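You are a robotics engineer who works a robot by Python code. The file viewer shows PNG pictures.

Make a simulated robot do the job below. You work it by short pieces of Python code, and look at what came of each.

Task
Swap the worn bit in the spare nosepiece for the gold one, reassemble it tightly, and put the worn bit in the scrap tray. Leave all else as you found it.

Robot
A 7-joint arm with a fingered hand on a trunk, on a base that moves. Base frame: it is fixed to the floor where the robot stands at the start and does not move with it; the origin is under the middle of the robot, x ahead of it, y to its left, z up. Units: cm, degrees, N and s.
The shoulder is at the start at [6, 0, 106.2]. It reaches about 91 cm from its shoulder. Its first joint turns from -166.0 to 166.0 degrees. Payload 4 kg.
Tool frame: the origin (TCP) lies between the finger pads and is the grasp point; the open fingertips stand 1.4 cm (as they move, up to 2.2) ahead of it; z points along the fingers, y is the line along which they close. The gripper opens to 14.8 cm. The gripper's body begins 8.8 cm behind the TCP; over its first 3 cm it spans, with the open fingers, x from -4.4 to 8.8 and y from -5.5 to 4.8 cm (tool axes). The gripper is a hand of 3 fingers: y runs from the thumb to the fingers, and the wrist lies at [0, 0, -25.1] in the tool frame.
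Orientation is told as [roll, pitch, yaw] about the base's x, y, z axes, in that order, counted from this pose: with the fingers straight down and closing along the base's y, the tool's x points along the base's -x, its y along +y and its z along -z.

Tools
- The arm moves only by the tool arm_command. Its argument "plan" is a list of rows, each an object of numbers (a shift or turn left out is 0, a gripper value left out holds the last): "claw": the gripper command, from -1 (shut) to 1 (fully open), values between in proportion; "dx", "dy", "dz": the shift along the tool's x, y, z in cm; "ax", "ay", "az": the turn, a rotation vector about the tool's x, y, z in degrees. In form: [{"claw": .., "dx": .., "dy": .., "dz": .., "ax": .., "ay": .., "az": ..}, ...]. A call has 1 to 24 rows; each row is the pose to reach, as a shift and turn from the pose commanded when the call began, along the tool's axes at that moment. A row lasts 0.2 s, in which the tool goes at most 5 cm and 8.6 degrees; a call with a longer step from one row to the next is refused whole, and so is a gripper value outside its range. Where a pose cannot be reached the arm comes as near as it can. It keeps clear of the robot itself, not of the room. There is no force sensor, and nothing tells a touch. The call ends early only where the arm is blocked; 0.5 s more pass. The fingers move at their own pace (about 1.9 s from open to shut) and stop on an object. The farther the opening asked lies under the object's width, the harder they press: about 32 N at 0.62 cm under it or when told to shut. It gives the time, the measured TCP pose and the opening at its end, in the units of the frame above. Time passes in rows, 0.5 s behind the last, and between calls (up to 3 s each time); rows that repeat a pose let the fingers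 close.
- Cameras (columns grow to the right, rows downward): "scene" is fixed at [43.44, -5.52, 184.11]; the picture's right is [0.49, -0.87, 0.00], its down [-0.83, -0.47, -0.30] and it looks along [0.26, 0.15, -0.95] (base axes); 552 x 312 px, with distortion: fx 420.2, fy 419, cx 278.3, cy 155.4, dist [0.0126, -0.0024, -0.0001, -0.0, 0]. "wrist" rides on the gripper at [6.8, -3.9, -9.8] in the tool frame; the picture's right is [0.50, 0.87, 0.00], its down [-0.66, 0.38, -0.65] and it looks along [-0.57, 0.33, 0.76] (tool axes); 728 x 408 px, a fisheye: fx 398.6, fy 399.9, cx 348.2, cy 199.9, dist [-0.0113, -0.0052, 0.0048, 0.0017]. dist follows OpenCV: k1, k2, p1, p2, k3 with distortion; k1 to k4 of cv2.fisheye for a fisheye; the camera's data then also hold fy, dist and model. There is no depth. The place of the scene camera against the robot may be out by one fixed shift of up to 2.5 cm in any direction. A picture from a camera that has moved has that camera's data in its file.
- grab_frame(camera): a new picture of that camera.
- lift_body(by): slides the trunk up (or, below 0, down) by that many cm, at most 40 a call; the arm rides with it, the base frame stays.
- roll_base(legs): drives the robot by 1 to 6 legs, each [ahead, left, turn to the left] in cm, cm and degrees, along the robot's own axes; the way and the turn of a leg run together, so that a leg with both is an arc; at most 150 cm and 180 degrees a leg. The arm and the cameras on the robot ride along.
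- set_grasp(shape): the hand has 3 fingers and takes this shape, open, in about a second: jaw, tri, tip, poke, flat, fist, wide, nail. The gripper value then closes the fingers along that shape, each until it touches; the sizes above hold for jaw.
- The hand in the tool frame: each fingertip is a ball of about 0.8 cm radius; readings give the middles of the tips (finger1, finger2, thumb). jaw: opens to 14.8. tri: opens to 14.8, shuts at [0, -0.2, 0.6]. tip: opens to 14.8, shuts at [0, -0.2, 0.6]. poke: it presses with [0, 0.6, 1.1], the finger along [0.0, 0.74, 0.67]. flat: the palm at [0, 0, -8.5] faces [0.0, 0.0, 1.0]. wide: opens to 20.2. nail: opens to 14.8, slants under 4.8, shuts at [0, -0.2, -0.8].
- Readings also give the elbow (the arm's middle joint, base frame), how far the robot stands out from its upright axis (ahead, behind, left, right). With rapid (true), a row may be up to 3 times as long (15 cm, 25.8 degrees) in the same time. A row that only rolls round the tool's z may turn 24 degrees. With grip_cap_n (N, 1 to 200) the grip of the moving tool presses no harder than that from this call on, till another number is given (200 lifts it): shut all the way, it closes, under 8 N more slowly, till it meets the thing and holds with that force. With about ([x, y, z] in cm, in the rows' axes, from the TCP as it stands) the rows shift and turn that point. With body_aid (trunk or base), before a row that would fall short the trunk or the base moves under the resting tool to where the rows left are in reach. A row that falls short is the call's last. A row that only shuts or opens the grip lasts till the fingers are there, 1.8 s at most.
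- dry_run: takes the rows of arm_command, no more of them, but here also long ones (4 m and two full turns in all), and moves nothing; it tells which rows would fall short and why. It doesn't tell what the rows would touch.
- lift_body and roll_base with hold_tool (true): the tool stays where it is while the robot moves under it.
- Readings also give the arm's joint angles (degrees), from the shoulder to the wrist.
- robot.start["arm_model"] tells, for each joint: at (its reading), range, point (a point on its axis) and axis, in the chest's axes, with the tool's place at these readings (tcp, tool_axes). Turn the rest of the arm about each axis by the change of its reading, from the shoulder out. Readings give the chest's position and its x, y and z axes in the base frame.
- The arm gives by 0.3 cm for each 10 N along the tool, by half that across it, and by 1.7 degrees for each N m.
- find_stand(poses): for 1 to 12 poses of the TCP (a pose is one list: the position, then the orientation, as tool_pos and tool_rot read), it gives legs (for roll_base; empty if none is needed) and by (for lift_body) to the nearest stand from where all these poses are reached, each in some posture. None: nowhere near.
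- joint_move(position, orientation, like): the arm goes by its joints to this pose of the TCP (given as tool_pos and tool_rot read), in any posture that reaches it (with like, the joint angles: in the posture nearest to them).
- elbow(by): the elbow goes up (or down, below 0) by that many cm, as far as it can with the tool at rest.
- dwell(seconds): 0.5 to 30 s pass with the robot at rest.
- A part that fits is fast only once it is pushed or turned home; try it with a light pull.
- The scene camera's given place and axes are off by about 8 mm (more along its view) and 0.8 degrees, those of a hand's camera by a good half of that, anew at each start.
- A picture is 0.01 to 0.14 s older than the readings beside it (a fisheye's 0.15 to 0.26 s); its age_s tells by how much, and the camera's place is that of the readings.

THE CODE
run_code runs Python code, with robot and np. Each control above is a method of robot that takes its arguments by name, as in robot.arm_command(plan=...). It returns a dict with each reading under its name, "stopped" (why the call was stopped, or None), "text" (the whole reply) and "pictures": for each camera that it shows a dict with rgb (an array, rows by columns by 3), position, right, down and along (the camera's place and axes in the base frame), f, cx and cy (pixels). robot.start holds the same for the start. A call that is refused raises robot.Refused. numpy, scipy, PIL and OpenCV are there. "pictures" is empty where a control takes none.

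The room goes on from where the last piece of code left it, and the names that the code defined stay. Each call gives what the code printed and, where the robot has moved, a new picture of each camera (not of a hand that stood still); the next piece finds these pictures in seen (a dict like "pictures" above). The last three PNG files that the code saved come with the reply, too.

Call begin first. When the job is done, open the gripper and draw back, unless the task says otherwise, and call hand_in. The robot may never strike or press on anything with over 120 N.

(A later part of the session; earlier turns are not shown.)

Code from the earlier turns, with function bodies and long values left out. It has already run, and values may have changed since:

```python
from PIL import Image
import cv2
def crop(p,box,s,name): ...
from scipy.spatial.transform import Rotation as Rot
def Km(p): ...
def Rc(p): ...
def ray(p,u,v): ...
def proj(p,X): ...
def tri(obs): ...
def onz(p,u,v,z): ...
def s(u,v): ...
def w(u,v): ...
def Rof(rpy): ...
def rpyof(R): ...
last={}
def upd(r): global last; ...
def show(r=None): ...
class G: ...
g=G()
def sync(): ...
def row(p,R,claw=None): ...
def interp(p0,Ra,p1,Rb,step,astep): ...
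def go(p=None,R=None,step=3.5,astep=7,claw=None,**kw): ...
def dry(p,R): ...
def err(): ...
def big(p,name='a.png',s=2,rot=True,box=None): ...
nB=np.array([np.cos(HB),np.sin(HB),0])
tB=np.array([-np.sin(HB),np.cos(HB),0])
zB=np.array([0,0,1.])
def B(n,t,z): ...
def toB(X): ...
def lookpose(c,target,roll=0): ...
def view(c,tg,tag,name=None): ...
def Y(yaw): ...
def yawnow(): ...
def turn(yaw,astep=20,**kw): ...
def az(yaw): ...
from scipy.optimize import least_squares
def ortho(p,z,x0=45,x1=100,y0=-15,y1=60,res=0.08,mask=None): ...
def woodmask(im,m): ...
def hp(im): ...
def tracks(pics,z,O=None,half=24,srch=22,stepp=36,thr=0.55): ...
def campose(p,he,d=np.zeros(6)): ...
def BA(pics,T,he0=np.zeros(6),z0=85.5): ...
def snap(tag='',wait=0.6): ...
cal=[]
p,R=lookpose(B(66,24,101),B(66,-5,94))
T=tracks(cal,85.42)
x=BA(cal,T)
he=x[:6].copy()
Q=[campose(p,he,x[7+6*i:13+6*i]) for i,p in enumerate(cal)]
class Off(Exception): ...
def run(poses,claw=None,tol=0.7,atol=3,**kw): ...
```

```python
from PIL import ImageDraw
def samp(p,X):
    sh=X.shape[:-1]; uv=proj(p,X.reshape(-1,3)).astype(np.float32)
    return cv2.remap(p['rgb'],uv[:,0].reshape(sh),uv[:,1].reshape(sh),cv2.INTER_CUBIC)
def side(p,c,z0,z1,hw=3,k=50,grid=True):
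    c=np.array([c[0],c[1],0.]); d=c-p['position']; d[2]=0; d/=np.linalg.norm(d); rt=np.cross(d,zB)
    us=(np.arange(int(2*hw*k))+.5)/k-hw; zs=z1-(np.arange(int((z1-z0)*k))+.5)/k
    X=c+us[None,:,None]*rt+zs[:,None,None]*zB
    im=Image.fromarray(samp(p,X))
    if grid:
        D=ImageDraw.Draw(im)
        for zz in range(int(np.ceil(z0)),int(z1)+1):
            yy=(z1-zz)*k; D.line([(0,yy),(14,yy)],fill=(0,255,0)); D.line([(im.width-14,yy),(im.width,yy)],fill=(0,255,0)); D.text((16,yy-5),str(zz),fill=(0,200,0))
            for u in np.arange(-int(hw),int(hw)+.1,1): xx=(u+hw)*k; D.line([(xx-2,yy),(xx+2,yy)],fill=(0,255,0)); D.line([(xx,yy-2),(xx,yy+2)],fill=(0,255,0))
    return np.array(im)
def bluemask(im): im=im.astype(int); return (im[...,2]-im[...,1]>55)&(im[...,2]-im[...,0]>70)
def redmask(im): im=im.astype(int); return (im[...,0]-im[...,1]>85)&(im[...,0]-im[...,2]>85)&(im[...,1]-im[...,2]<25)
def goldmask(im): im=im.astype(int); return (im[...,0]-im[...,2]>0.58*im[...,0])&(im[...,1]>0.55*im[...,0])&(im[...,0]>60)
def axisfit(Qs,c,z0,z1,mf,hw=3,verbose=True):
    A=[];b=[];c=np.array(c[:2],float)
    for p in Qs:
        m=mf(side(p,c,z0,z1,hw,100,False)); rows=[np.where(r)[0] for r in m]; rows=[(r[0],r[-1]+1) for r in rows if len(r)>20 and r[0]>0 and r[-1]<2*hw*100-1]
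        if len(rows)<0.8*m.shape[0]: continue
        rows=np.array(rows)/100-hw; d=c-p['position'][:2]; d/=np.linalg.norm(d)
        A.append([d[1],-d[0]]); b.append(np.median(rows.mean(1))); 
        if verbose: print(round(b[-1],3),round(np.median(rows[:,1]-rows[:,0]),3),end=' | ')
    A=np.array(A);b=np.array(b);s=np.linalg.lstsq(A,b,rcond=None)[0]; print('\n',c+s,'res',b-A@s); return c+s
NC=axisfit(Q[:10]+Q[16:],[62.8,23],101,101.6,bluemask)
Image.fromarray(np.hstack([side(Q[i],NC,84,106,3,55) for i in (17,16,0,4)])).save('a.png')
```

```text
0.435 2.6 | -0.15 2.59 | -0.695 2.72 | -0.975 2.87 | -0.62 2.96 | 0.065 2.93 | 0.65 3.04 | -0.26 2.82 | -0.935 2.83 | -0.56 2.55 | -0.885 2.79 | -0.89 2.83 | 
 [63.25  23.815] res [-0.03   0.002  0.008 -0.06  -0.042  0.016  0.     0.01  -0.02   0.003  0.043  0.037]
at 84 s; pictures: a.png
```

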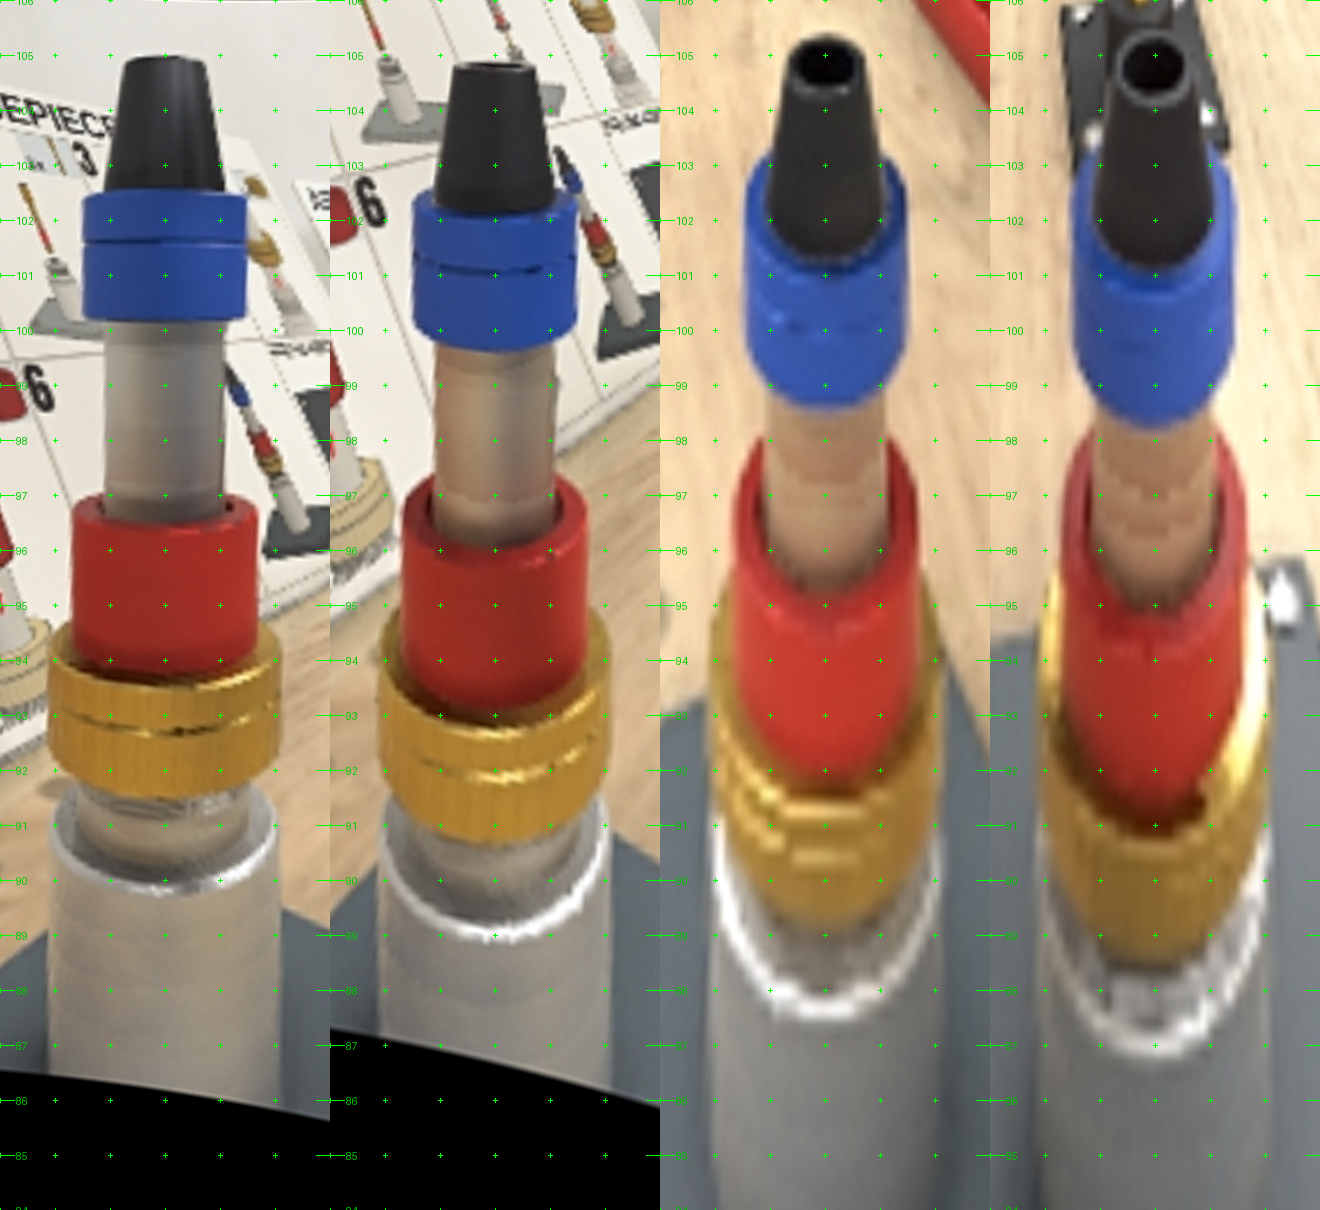

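```python
NC=axisfit(Q[:10]+Q[16:],NC,101,101.6,bluemask)
NR=axisfit(Q[:6]+Q[16:],NC,95.2,96,redmask)
GC=axisfit([Q[i] for i in (2,3,5,6,7,8,9,10,11,12,16,17)],[68,4],94,94.6,goldmask,hw=2)
GC=axisfit([Q[i] for i in (2,3,5,6,7,8,9,10,11,12,16,17)],GC,94,94.6,goldmask,hw=1)
Image.fromarray(np.hstack([side(Q[i],GC,85,97,2,80) for i in (17,16,11,12)])).save('a.png')
```

```text
-0.01 2.76 | -0.015 2.8 | -0.005 2.82 | -0.025 2.8 | 0.005 2.75 | 0.0 2.77 | -0.045 2.89 | 0.0 2.92 | -0.0 2.77 | -0.03 2.9 | 0.055 2.78 | 0.05 2.81 | 
 [63.238 23.803] res [ 0.002 -0.013 -0.014 -0.042 -0.009 -0.004 -0.036 -0.01  -0.017 -0.035  0.039  0.034]
0.04 3.24 | 0.01 3.28 | -0.035 3.24 | -0.04 3.27 | -0.02 3.26 | 1.43 0.4 | -0.0 3.27 | 
 [62.957 24.066] res [ 0.322  0.393  0.289  0.015 -0.243  1.052  0.086]
-0.05 1.14 | 0.02 1.12 | 0.12 1.11 | 0.55 0.24 | 0.09 1.13 | 0.02 1.11 | -0.19 1.13 | -0.175 1.15 | -0.11 1.14 | 0.025 1.07 | 0.025 1.06 | 
 [67.822  4.194] res [ 0.009 -0.043 -0.069  0.333 -0.061 -0.025  0.058  0.074  0.067 -0.012 -0.013]
0.01 1.13 | -0.045 1.09 | -0.075 1.1 | 0.325 0.24 | -0.06 1.07 | -0.02 1.06 | 0.065 1.1 | 0.08 1.14 | 0.065 1.16 | -0.01 1.07 | -0.015 1.05 | 
 [67.825  4.189] res [ 0.008 -0.045 -0.072  0.329 -0.058 -0.02   0.059  0.074  0.062 -0.01  -0.015]
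at 84 s; pictures: a.png
```

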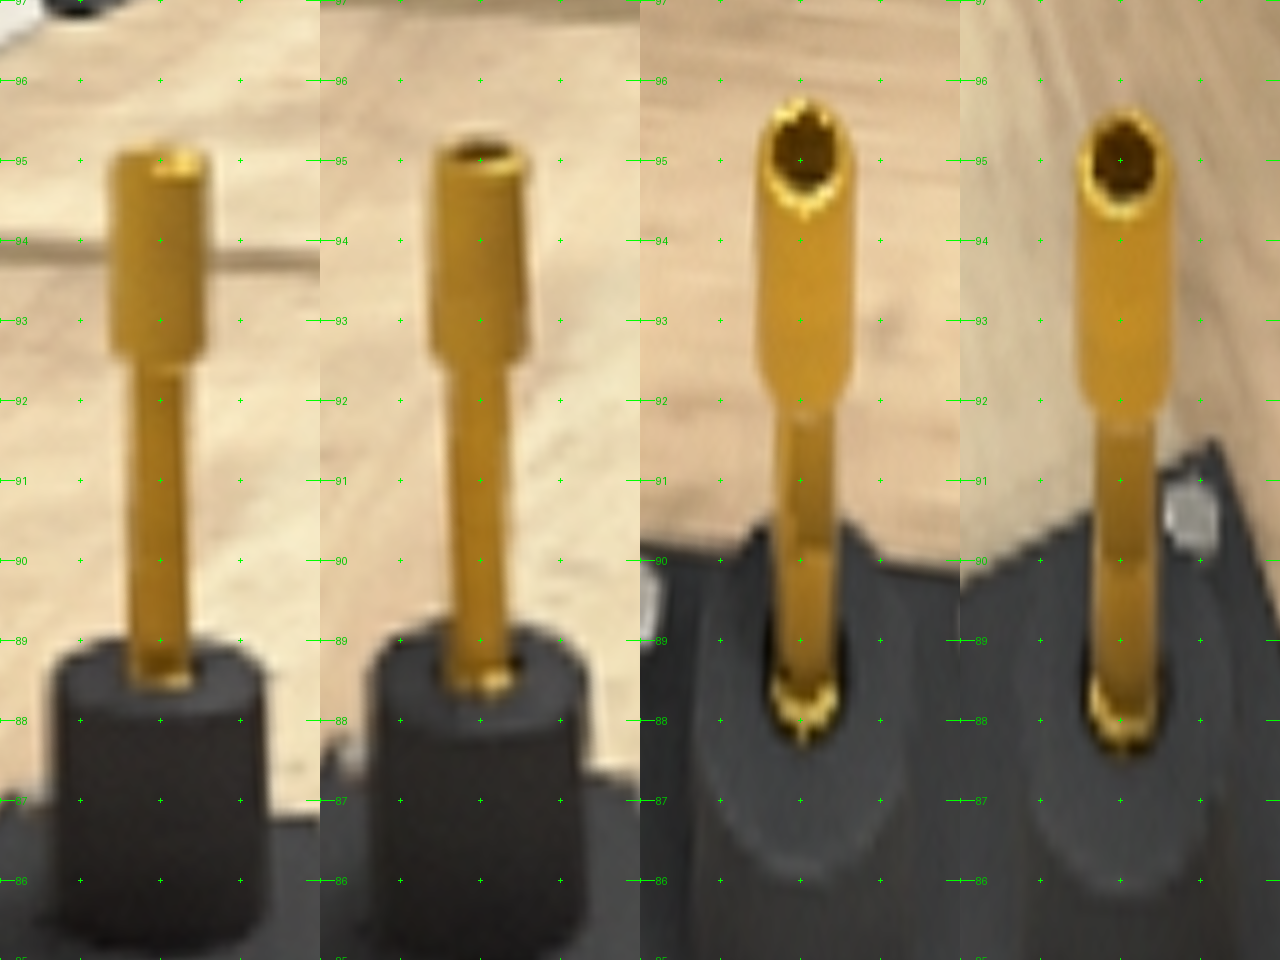

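```python
GC=axisfit([Q[i] for i in (2,3,5,7,8,9,10,11,12,16,17)],GC,94,94.6,goldmask,hw=1)
go(B(64,5,118),Y(-60)); show()
r=upd(robot.set_grasp(shape='tri')); print(r['text'])
def grip(c,cap=None,n=1,**kw):
    if cap is not None: kw['grip_cap_n']=cap
    return run([(g.p.copy(),g.R.copy())]*n,claw=c,**kw)
fp={}
for c in [0,-0.3,-0.45,-0.6,-0.75,-0.85,-1]:
    grip(c); a=snap('f',0.5); fp[c]=a; print(c,last['width'],last['fingertips'])
Image.fromarray(np.vstack([np.hstack([fp[-0.3]['rgb'],fp[-0.6]['rgb']]),np.hstack([fp[-0.85]['rgb'],fp[-1]['rgb']])])).save('a.png')
```

```text
0.01 1.13 | -0.04 1.09 | -0.07 1.1 | -0.06 1.08 | -0.02 1.06 | 0.06 1.1 | 0.07 1.14 | 0.065 1.15 | -0.01 1.07 | -0.015 1.05 | 
 [67.886  4.139] res [ 0.003 -0.01  -0.006 -0.006  0.004 -0.01  -0.001  0.005  0.012  0.007]
{'stopped': None, 'time_s': 85.9, 'tool_pos': [57.2, 29.45, 118.11], 'tool_rot': [0.1, -0.2, -59.9], 'width': 14.79, 'fingertips': [[7.11, 4.05, 0.59], [-7.08, 4.17, 0.67], [-0.03, -8.22, 0.6]], 'joint angles': [-53.4, 16.5, -46.1, 87.6, 11.9, 80.8, -0.8]}
time_s: 86.8
tool_pos: [57.19, 29.46, 118.09]
tool_rot: [0.2, -0.1, -60.0]
width: 14.79
shape: tri
fingertips: [[7.11, 4.05, 0.59], [-7.08, 4.17, 0.67], [-0.03, -8.22, 0.6]]
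joint angles: [-53.5, 16.5, -46.1, 87.7, 11.8, 80.7, -0.7]
elbow: [28.89, 12.72, 144.69]
trunk travel left (down, up): [-56.7, 2.3]
robot x, y, heading: [18.17, -0.67, 22.6]
stands out: [53.7, 33.7, 34.1, 29.3]
chest position: [18.18, -0.53, 113.12]
chest axes: [[0.9228, 0.3852, -0.0001], [-0.3852, 0.9228, -0.0001], [0.0, 0.0001, 1.0]]
0 7.32 [[3.9, 2.18, 0.62], [-3.94, 2.12, 0.61], [-0.07, -4.51, 0.65]]
-0.3 5.2 [[3.04, 1.71, 0.54], [-2.89, 1.72, 0.67], [0.01, -3.42, 0.52]]
-0.45 4.08 [[2.46, 1.48, 0.62], [-2.51, 1.42, 0.67], [0.0, -2.86, 0.58]]
-0.6 2.85 [[2.03, 1.19, 0.59], [-1.99, 1.09, 0.63], [-0.02, -2.23, 0.59]]
-0.75 1.95 [[1.53, 0.81, 0.65], [-1.5, 0.84, 0.4], [-0.02, -1.7, 0.6]]
-0.85 1.05 [[1.15, 0.58, 0.65], [-1.22, 0.57, 0.58], [-0.03, -1.34, 0.6]]
-1 0.0 [[0.43, 0.24, 0.42], [-0.55, 0.3, 0.48], [-0.05, -0.49, 0.51]]
at 98 s; pictures: scene, wrist, a.png
```

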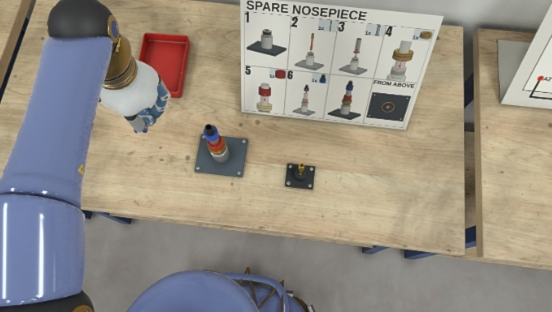

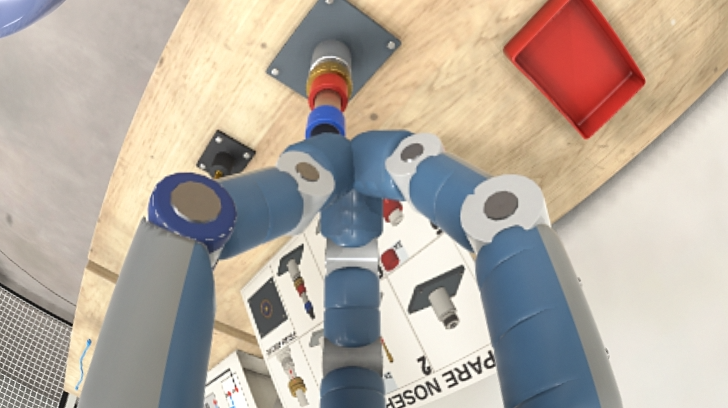

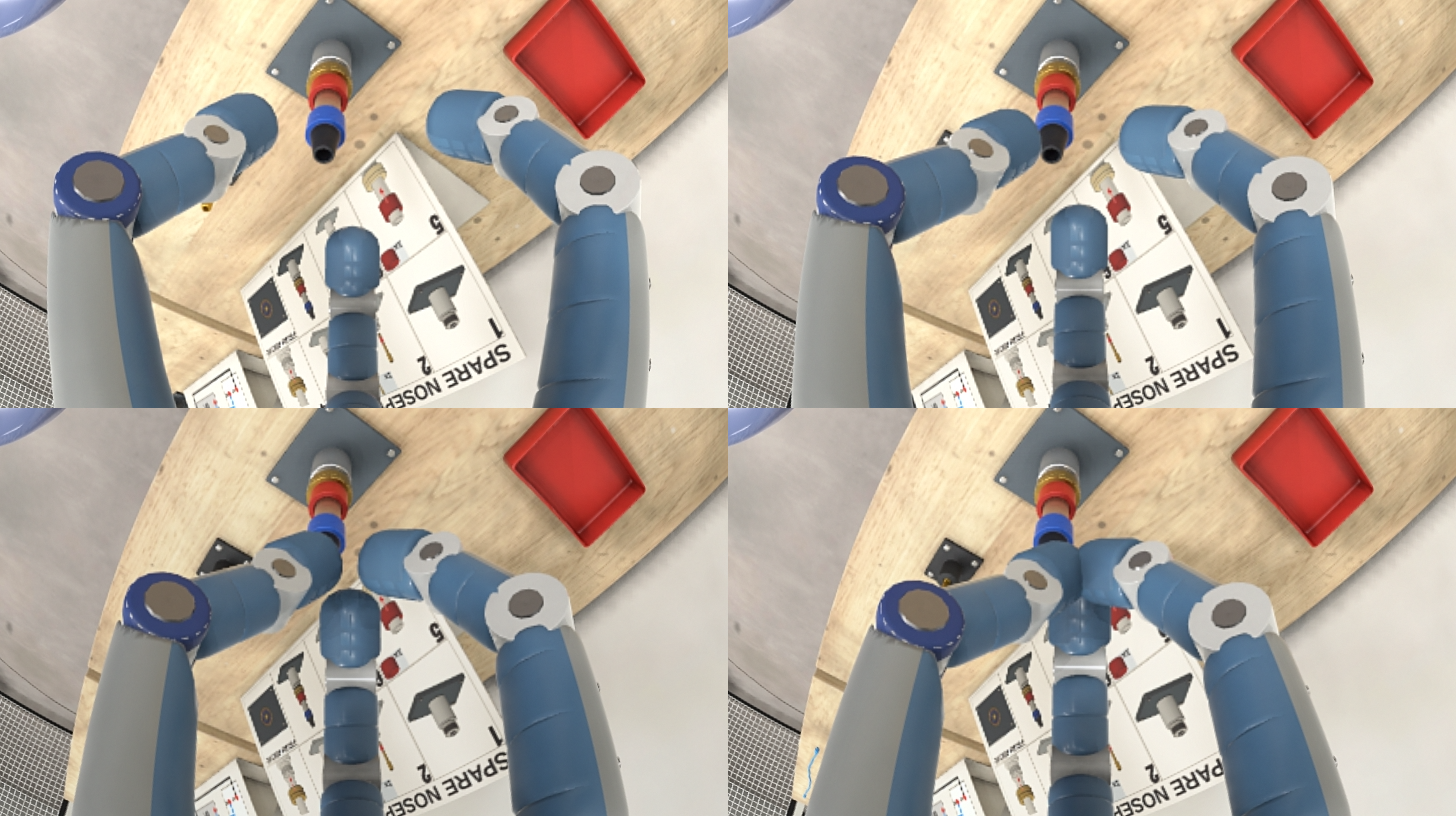

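```python
ZT=float(x[6]); EXT=dict(x0=38,x1=100,y0=-20,y1=70,res=0.08)
def dist_w(p,shape):
    xs=EXT['x0']+np.arange(shape[1])*EXT['res'];ys=EXT['y0']+np.arange(shape[0])*EXT['res'];XX,YY=np.meshgrid(xs,ys)
    d=np.sqrt((XX-p['position'][0])**2+(YY-p['position'][1])**2+(ZT-p['position'][2])**2); return ((p['position'][2]-ZT)/d**2)**3
acc=0;wsum=0
for q in Q:
    im,m,_=ortho(q,ZT,**EXT); wm=cv2.erode(woodmask(im,m),np.ones((9,9),np.uint8)); wt=cv2.GaussianBlur(wm.astype(np.float32),(0,0),4)*wm*dist_w(q,wm.shape)
    acc=acc+hp(im)*wt; wsum=wsum+wt
MAP=(acc/np.maximum(wsum,1e-12)).astype(np.float32); MAPM=(wsum>1e-7).astype(np.uint8)
allm=np.full((408,728),255,np.uint8)
def subpix(sc,a,b):
    yy,xx=np.mgrid[-1:2,-1:2];A=np.stack([xx.ravel()**2,yy.ravel()**2,(xx*yy).ravel(),xx.ravel(),yy.ravel(),np.ones(9)],1)
    k=np.linalg.lstsq(A,sc[b-1:b+2,a-1:a+2].ravel(),rcond=None)[0];Hs=np.array([[2*k[0],k[2]],[k[2],2*k[1]]])
    if np.linalg.eigvalsh(Hs).max()>-0.010: return None
    return -np.linalg.solve(Hs,k[3:5])
def loc(p,verbose=True,half=18,srch=9):
    d=np.zeros(6)
    for it in range(2):
        q=campose(p,he,d); im,m,_=ortho(q,ZT,mask=allm,**EXT); H=hp(im); M=woodmask(im,m)*MAPM; Xs=[];uv=[];res=EXT['res']
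        for r in range(half+srch,H.shape[0]-half-srch,20):
            for c in range(half+srch,H.shape[1]-half-srch,20):
                X=np.array([EXT['x0']+c*res,EXT['y0']+r*res,ZT]); v=X-q['position']
                if M[r,c]==0 or np.linalg.norm(v)>55 or v@q['along']<0 or M[r-half:r+half+1,c-half:c+half+1].mean()<0.97: continue
                sc=cv2.matchTemplate(MAP[r-half-srch:r+half+srch+1,c-half-srch:c+half+srch+1],H[r-half:r+half+1,c-half:c+half+1],cv2.TM_CCOEFF_NORMED)
                _,mx,_,(a,b)=cv2.minMaxLoc(sc)
                if mx<0.6 or min(a,b)<1 or max(a,b)>2*srch-1: continue
                s_=subpix(sc,a,b)
                if s_ is None: continue
                Xs.append(X+np.array([a-srch+s_[0],b-srch+s_[1],0])*res); uv.append(proj(q,X)[0])
        if len(Xs)<4:
            print('loc: few',len(Xs)); break
        Xs=np.array(Xs);uv=np.array(uv)
        def f(d):
            e=(proj(campose(p,he,d),Xs)-uv).ravel()/0.3; e=np.sign(e)*np.sqrt(2*(np.sqrt(1+e**2)-1))
            return np.r_[e,d/np.array([.07,.07,.07,.12,.12,.12])]
        s=least_squares(f,d); d=s.x
    q=campose(p,he,d); q['lp']=p['tp']+d[:3]; q['lR']=Rot.from_rotvec(np.radians(d[3:])).as_matrix()@p['tR']
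    if verbose and len(Xs)>=4: print('loc n',len(Xs),'rms %.2f'%(np.median(abs(s.fun[:-6]))*.3),'tcp',q['lp'],'-cmd',q['lp']-p['cp'],Rot.from_matrix(q['lR']@p['cR'].T).as_rotvec(degrees=True),'sd',np.sqrt(np.diag(np.linalg.inv(s.jac.T@s.jac)))[:3])
    return q
def look(tag='',wait=0.6): return loc(snap(tag,wait))
def cw(w): return w/7.4-1
Image.fromarray(np.clip(128+MAP*12,0,255).astype(np.uint8)[::-1]).save('b.png')
grip(cw(5.5))
NC=np.array([63.245,23.80])
def N(z): return np.array([NC[0],NC[1],z])
go(N(112),Y(-40)); go(N(106),step=2); q=look(); 
big(q,'a.png')
```

```text
loc n 179 rms 0.06 tcp [ 63.4    23.735 106.166] -cmd [ 0.155 -0.065  0.166] [-0.123 -0.138 -0.118] sd [0.008 0.009 0.006]
at 102 s; pictures: scene, wrist, b.png, a.png
```

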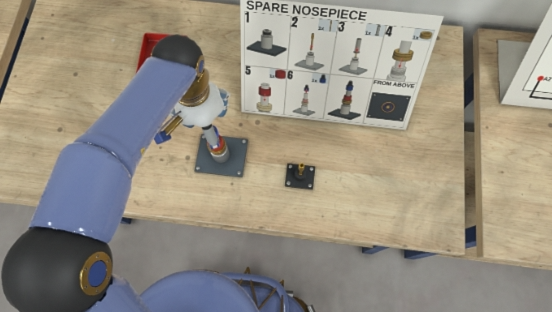

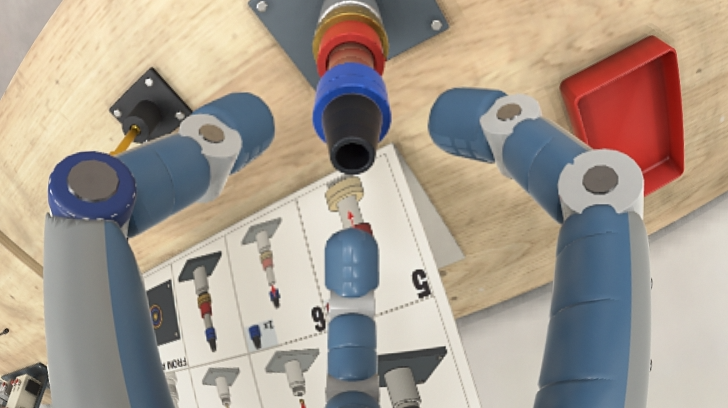

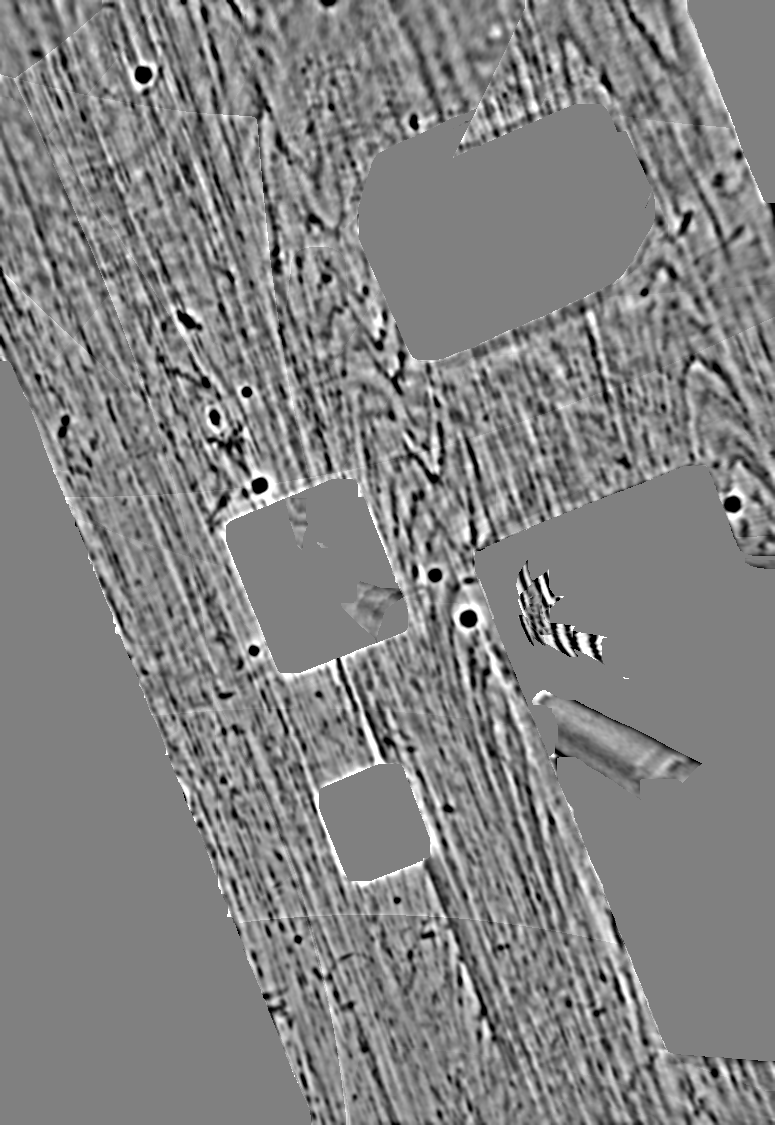

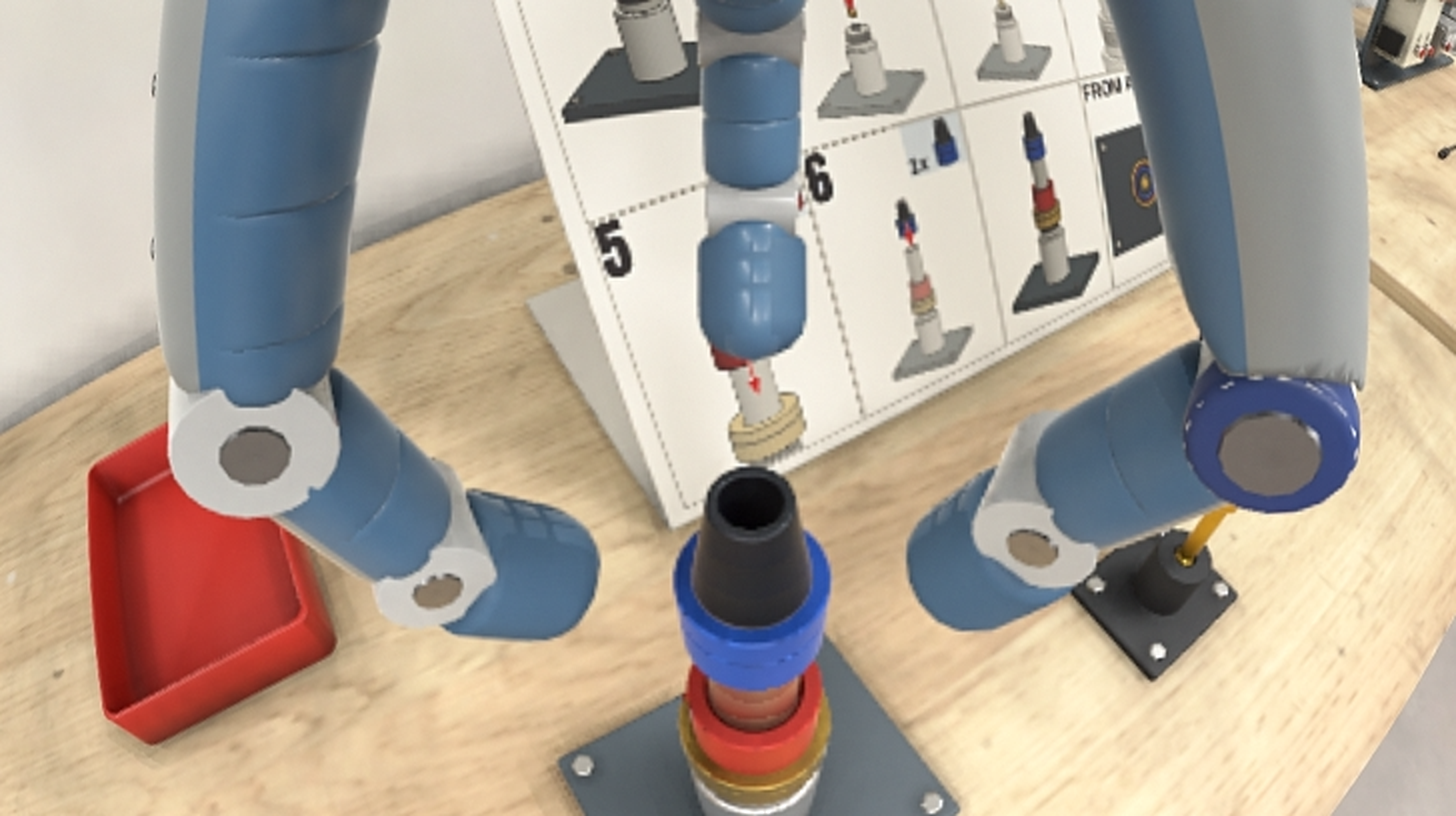

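```python
def servo(p,tol=0.035,n=4,usez=False,q=None):
    p=np.array(p,float)
    for i in range(n):
        if q is None: q=look()
        e=p-q['lp']
        if not usez: e[2]=0
        if np.linalg.norm(e)<tol or i==n-1: break
        go(g.p+e); q=None
    return q
go(g.p+[-0.12,0.05,-4.3],step=1); q=servo(N(101.8),usez=True); big(q,'a.png')
```

```text
loc n 135 rms 0.06 tcp [ 63.238  23.784 101.739] -cmd [ 0.113 -0.066  0.039] [-0.119 -0.142 -0.108] sd [0.007 0.01  0.007]
loc n 166 rms 0.06 tcp [ 63.242  23.796 101.822] -cmd [ 0.11  -0.07   0.062] [-0.111 -0.147 -0.109] sd [0.006 0.009 0.006]
at 105 s; pictures: scene, wrist, a.png
```

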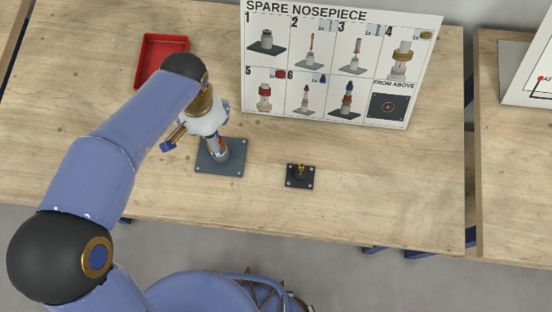

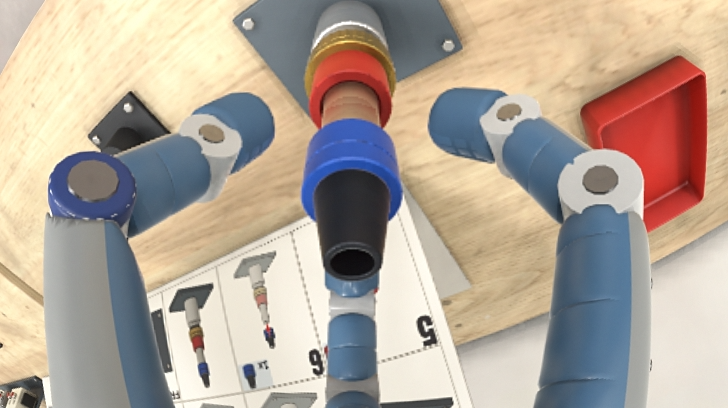

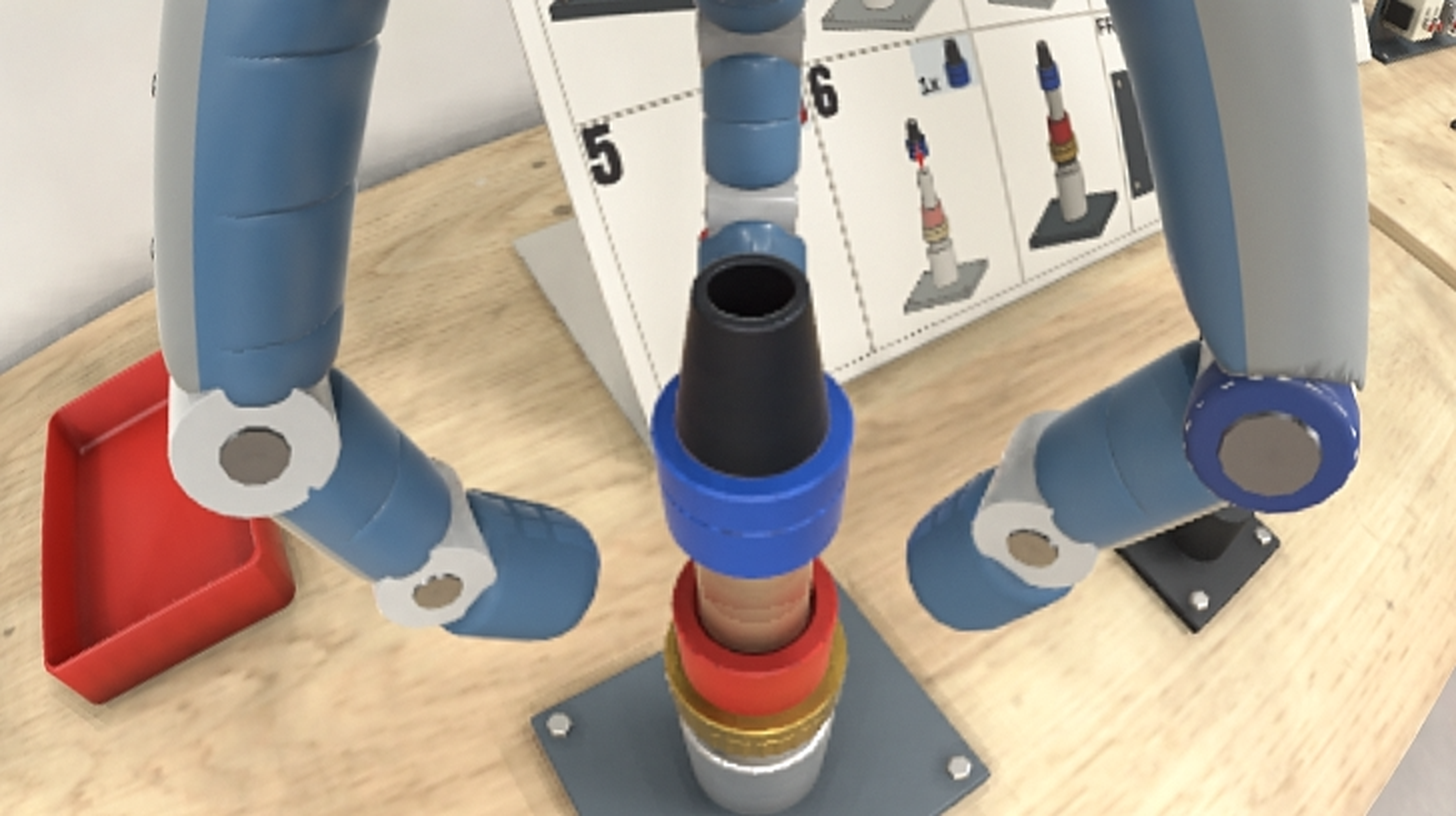

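```python
capref=q
grip(-1,cap=15); q1=look(); print(last['width'],last['fingertips'])
go(g.p+[0,0,0.2],step=0.1); q2=look(); print(last['width'],last['fingertips'])
go(g.p+[0,0,0.2],step=0.1); q3=look(); print(last['width'],last['fingertips'])
def strip(qs,box=(230,0,480,300),s=2,name='a.png'):
    im=np.hstack([np.array(Image.fromarray(q['rgb']).crop(box).resize((int((box[2]-box[0])*s),int((box[3]-box[1])*s)),Image.LANCZOS).rotate(180)) for q in qs]); Image.fromarray(im).save(name)
strip([q1,q2,q3])
```

```text
loc n 163 rms 0.06 tcp [ 63.27   23.79  101.789] -cmd [ 0.138 -0.076  0.029] [-0.114 -0.124 -0.182] sd [0.007 0.007 0.005]
2.54 [[1.71, 1.02, 0.59], [-1.67, 0.99, 0.61], [-0.01, -2.04, 0.57]]
loc n 161 rms 0.06 tcp [ 63.277  23.807 101.823] -cmd [ 0.145 -0.058 -0.138] [-0.134 -0.114 -0.211] sd [0.007 0.007 0.005]
2.55 [[1.78, 0.99, 0.6], [-1.67, 0.99, 0.61], [-0.01, -2.04, 0.57]]
loc n 163 rms 0.07 tcp [ 63.278  23.809 101.942] -cmd [ 0.146 -0.057 -0.219] [-0.131 -0.115 -0.207] sd [0.007 0.007 0.005]
2.55 [[1.8, 0.92, 0.64], [-1.67, 0.99, 0.61], [-0.01, -2.04, 0.57]]
at 111 s; pictures: scene, wrist, a.png
```

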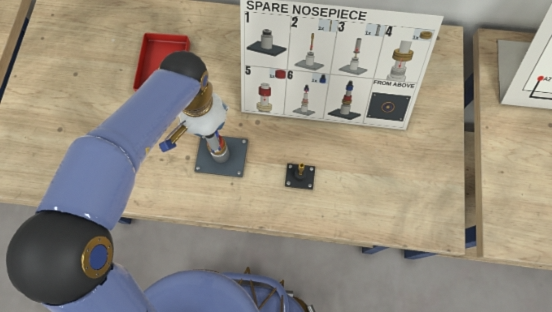

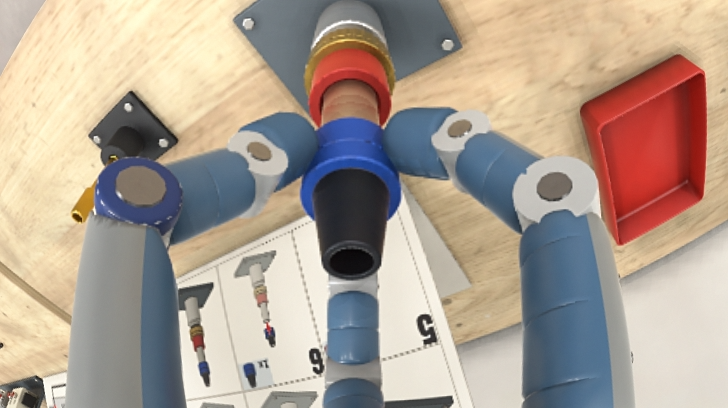

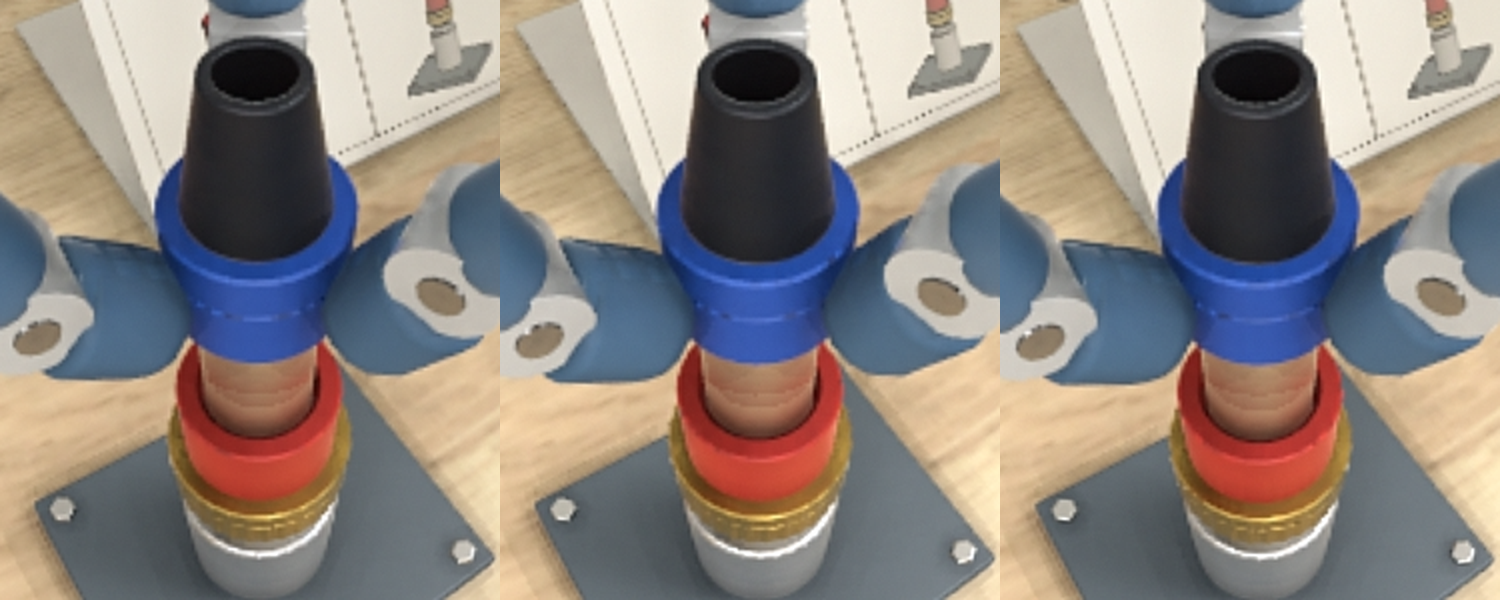

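```python
def sides(qs,c,z0,z1,hw=2.5,k=60,name='a.png'): Image.fromarray(np.hstack([side(q,c,z0,z1,hw,k) for q in qs])).save(name)
L=[capref,q3]
for i in range(3):
    go(g.p+[0,0,0.2],step=0.1); q=look(); L.append(q); print(last['width'],last['fingertips'])
sides(L,NC,95,107)
```

```text
loc n 163 rms 0.05 tcp [ 63.311  23.79  102.191] -cmd [ 0.179 -0.076 -0.17 ] [-0.138 -0.107 -0.133] sd [0.007 0.008 0.005]
2.55 [[1.8, 0.92, 0.64], [-1.59, 1.0, 0.66], [-0.01, -2.04, 0.57]]
loc n 164 rms 0.06 tcp [ 63.294  23.805 102.669] -cmd [ 0.162 -0.06   0.108] [-0.115 -0.152 -0.104] sd [0.007 0.008 0.005]
2.58 [[1.8, 0.92, 0.64], [-1.65, 0.96, 0.5], [-0.01, -2.04, 0.57]]
loc n 169 rms 0.06 tcp [ 63.299  23.826 102.916] -cmd [ 0.167 -0.039  0.155] [-0.114 -0.151 -0.108] sd [0.007 0.008 0.006]
2.59 [[1.71, 1.05, 0.45], [-1.69, 0.87, 0.58], [-0.01, -2.04, 0.57]]
at 115 s; pictures: scene, wrist, a.png
```

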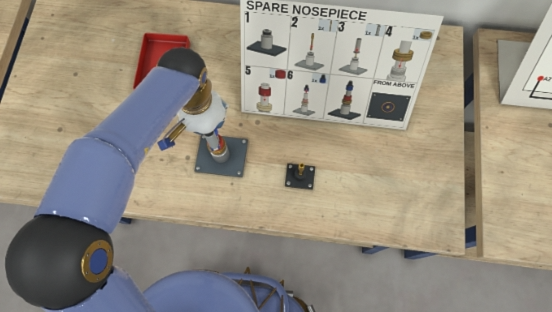

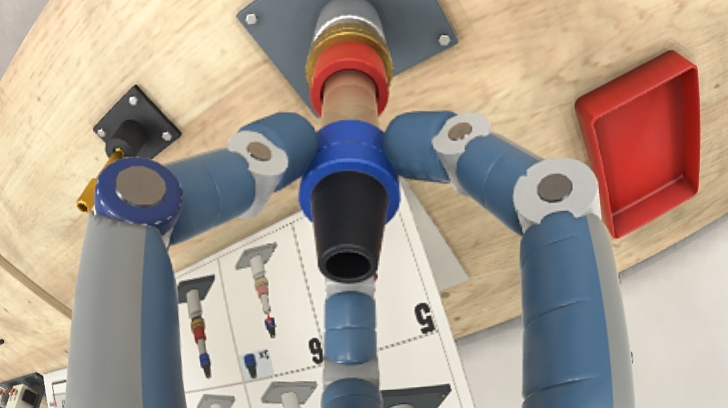

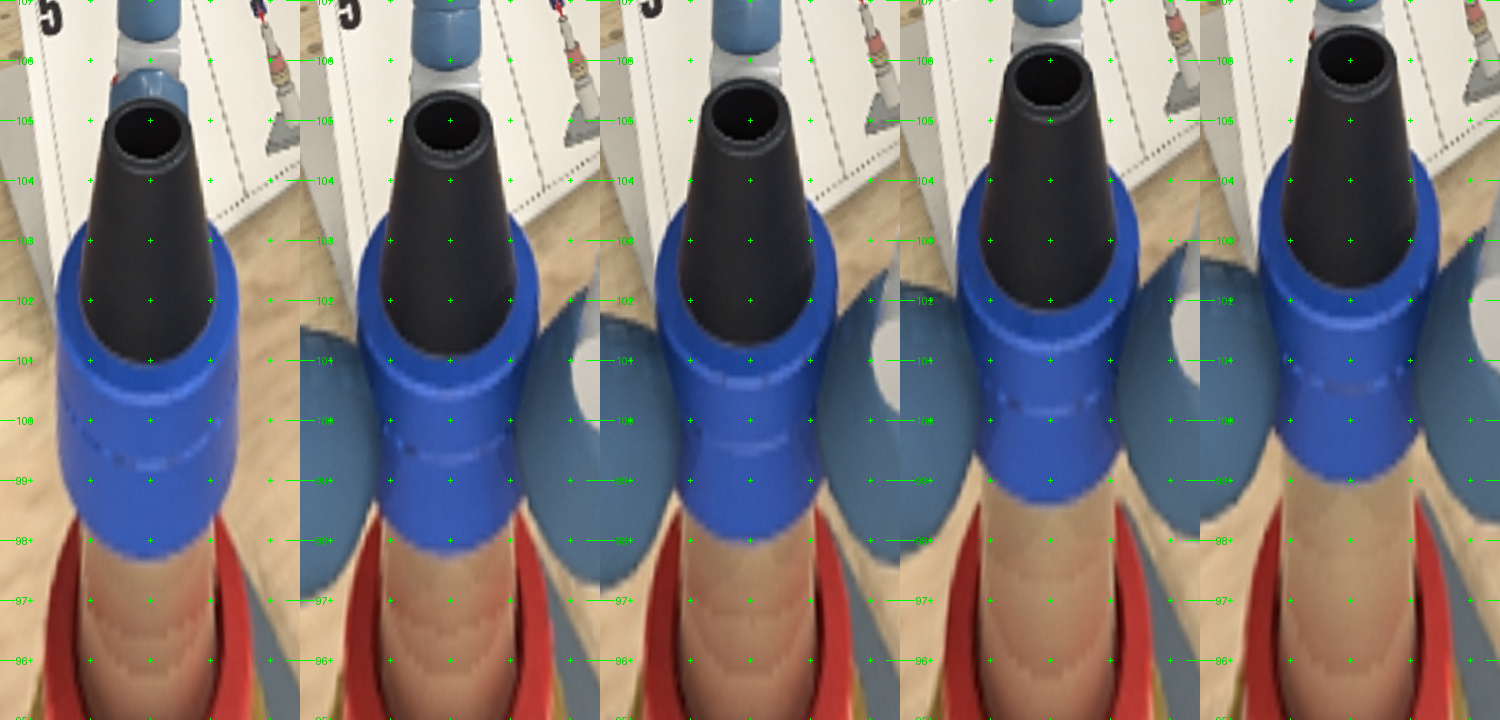

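```python
go(g.p+[0,0,1.5],step=0.3); q=look(); L=[q]
go(g.p+[0,0,3],step=1); q=look(); L.append(q)
go(g.p-az(-40)*5+[0,0,0.5],step=1.5); q=look(); L.append(q); print(last['width'],last['fingertips'])
strip(L); sides([q],NC,92,104,k=80,name='b.png')
```

```text
loc n 179 rms 0.06 tcp [ 63.233  23.744 104.402] -cmd [ 0.101 -0.122  0.141] [-0.124 -0.147 -0.12 ] sd [0.008 0.008 0.005]
loc n 185 rms 0.06 tcp [ 63.242  23.805 107.433] -cmd [ 0.11  -0.061  0.172] [-0.116 -0.156 -0.116] sd [0.01  0.008 0.006]
loc n 209 rms 0.06 tcp [ 58.252  24.753 107.926] -cmd [0.044 0.019 0.166] [-0.123 -0.179 -0.107] sd [0.01  0.009 0.005]
2.58 [[1.71, 1.05, 0.45], [-1.7, 0.99, 0.45], [-0.02, -2.01, 0.49]]
at 121 s; pictures: scene, wrist, a.png, b.png
```

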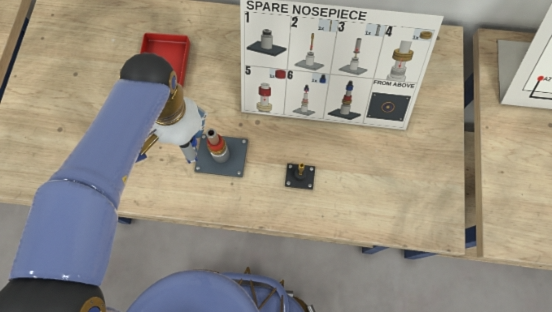

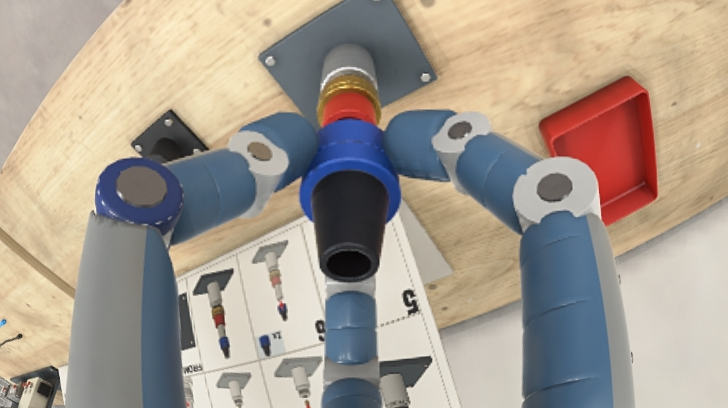

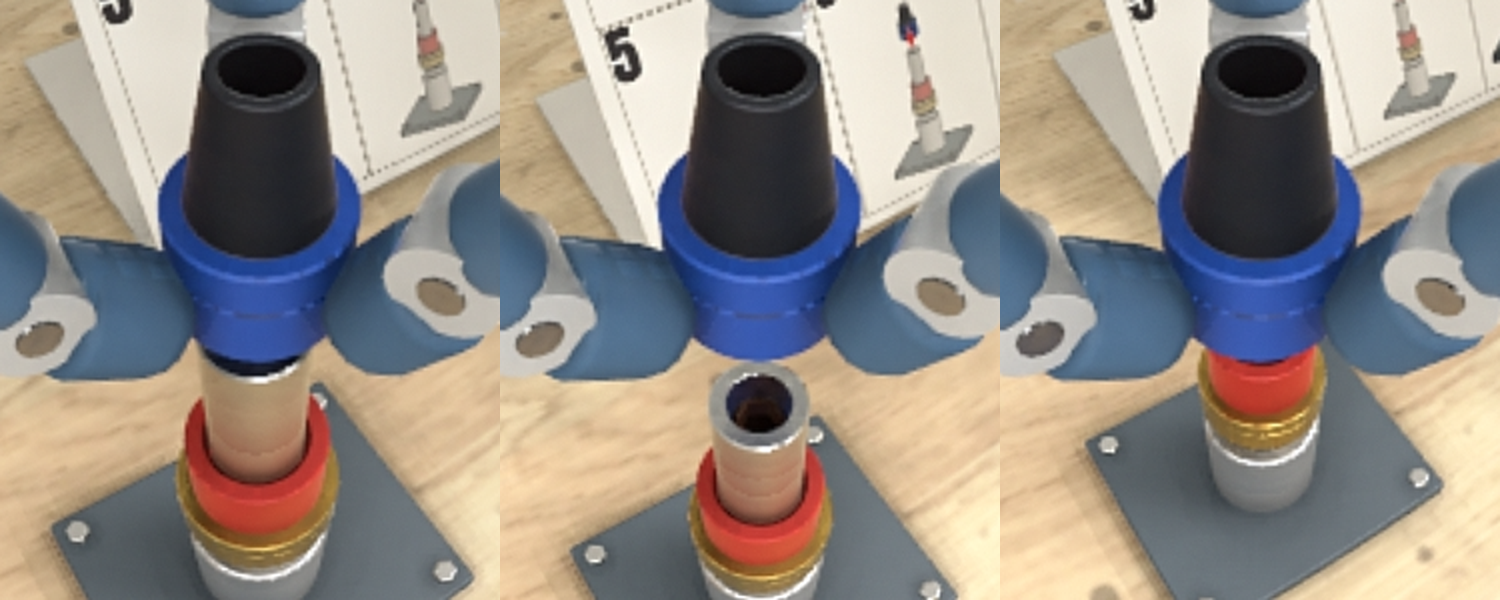

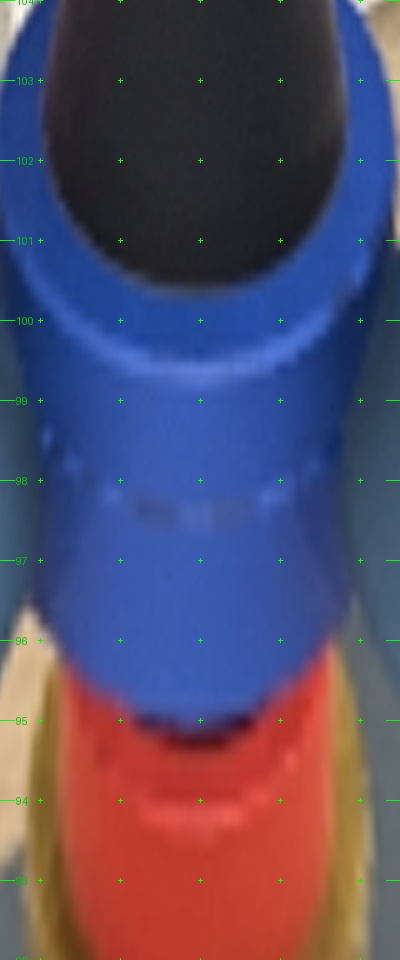

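```python
SP={'cap':B(58,26,0),'red':B(58,15,0),'nut':B(69,26,0),'tube':B(69,15,0)}
def at(c,z): return np.array([c[0],c[1],z],float)
go(at(SP['cap'],108)); go(at(SP['cap'],88.5)); q=look()
def lower(zt,dz=0.15,thr=0.06,q=None,maxextra=0.3):
    # step down until the arm gives (touch)
    q=q or look(); b=q['lp'][2]-g.p[2]
    while g.p[2]+b>zt-maxextra:
        go(g.p-[0,0,dz]); q=look(); e=q['lp'][2]-g.p[2]-b
        if e>thr: print('touch at',q['lp'][2],e); break
    return q
go(g.p+[0,0,86.85-q['lp'][2]],step=0.6); q=lower(86.55); big(q,'a.png')
```

```text
loc n 165 rms 0.08 tcp [43.524 46.306 88.625] -cmd [ 0.131 -0.138  0.125] [-0.149 -0.087 -0.073] sd [0.003 0.004 0.004]
loc n 128 rms 0.08 tcp [43.488 46.379 86.767] -cmd [ 0.095 -0.066  0.042] [-0.155 -0.117 -0.08 ] sd [0.003 0.005 0.005]
loc n 120 rms 0.09 tcp [43.52  46.363 86.629] -cmd [ 0.127 -0.081  0.054] [-0.157 -0.11  -0.09 ] sd [0.003 0.005 0.005]
loc n 125 rms 0.08 tcp [43.551 46.37  86.521] -cmd [ 0.159 -0.074  0.096] [-0.167 -0.11  -0.092] sd [0.003 0.005 0.005]
loc n 124 rms 0.08 tcp [43.552 46.377 86.488] -cmd [ 0.16  -0.068  0.213] [-0.152 -0.118 -0.091] sd [0.003 0.005 0.005]
touch at 86.48763761642475 0.17103881460715797
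at 131 s; pictures: scene, wrist, a.png
```

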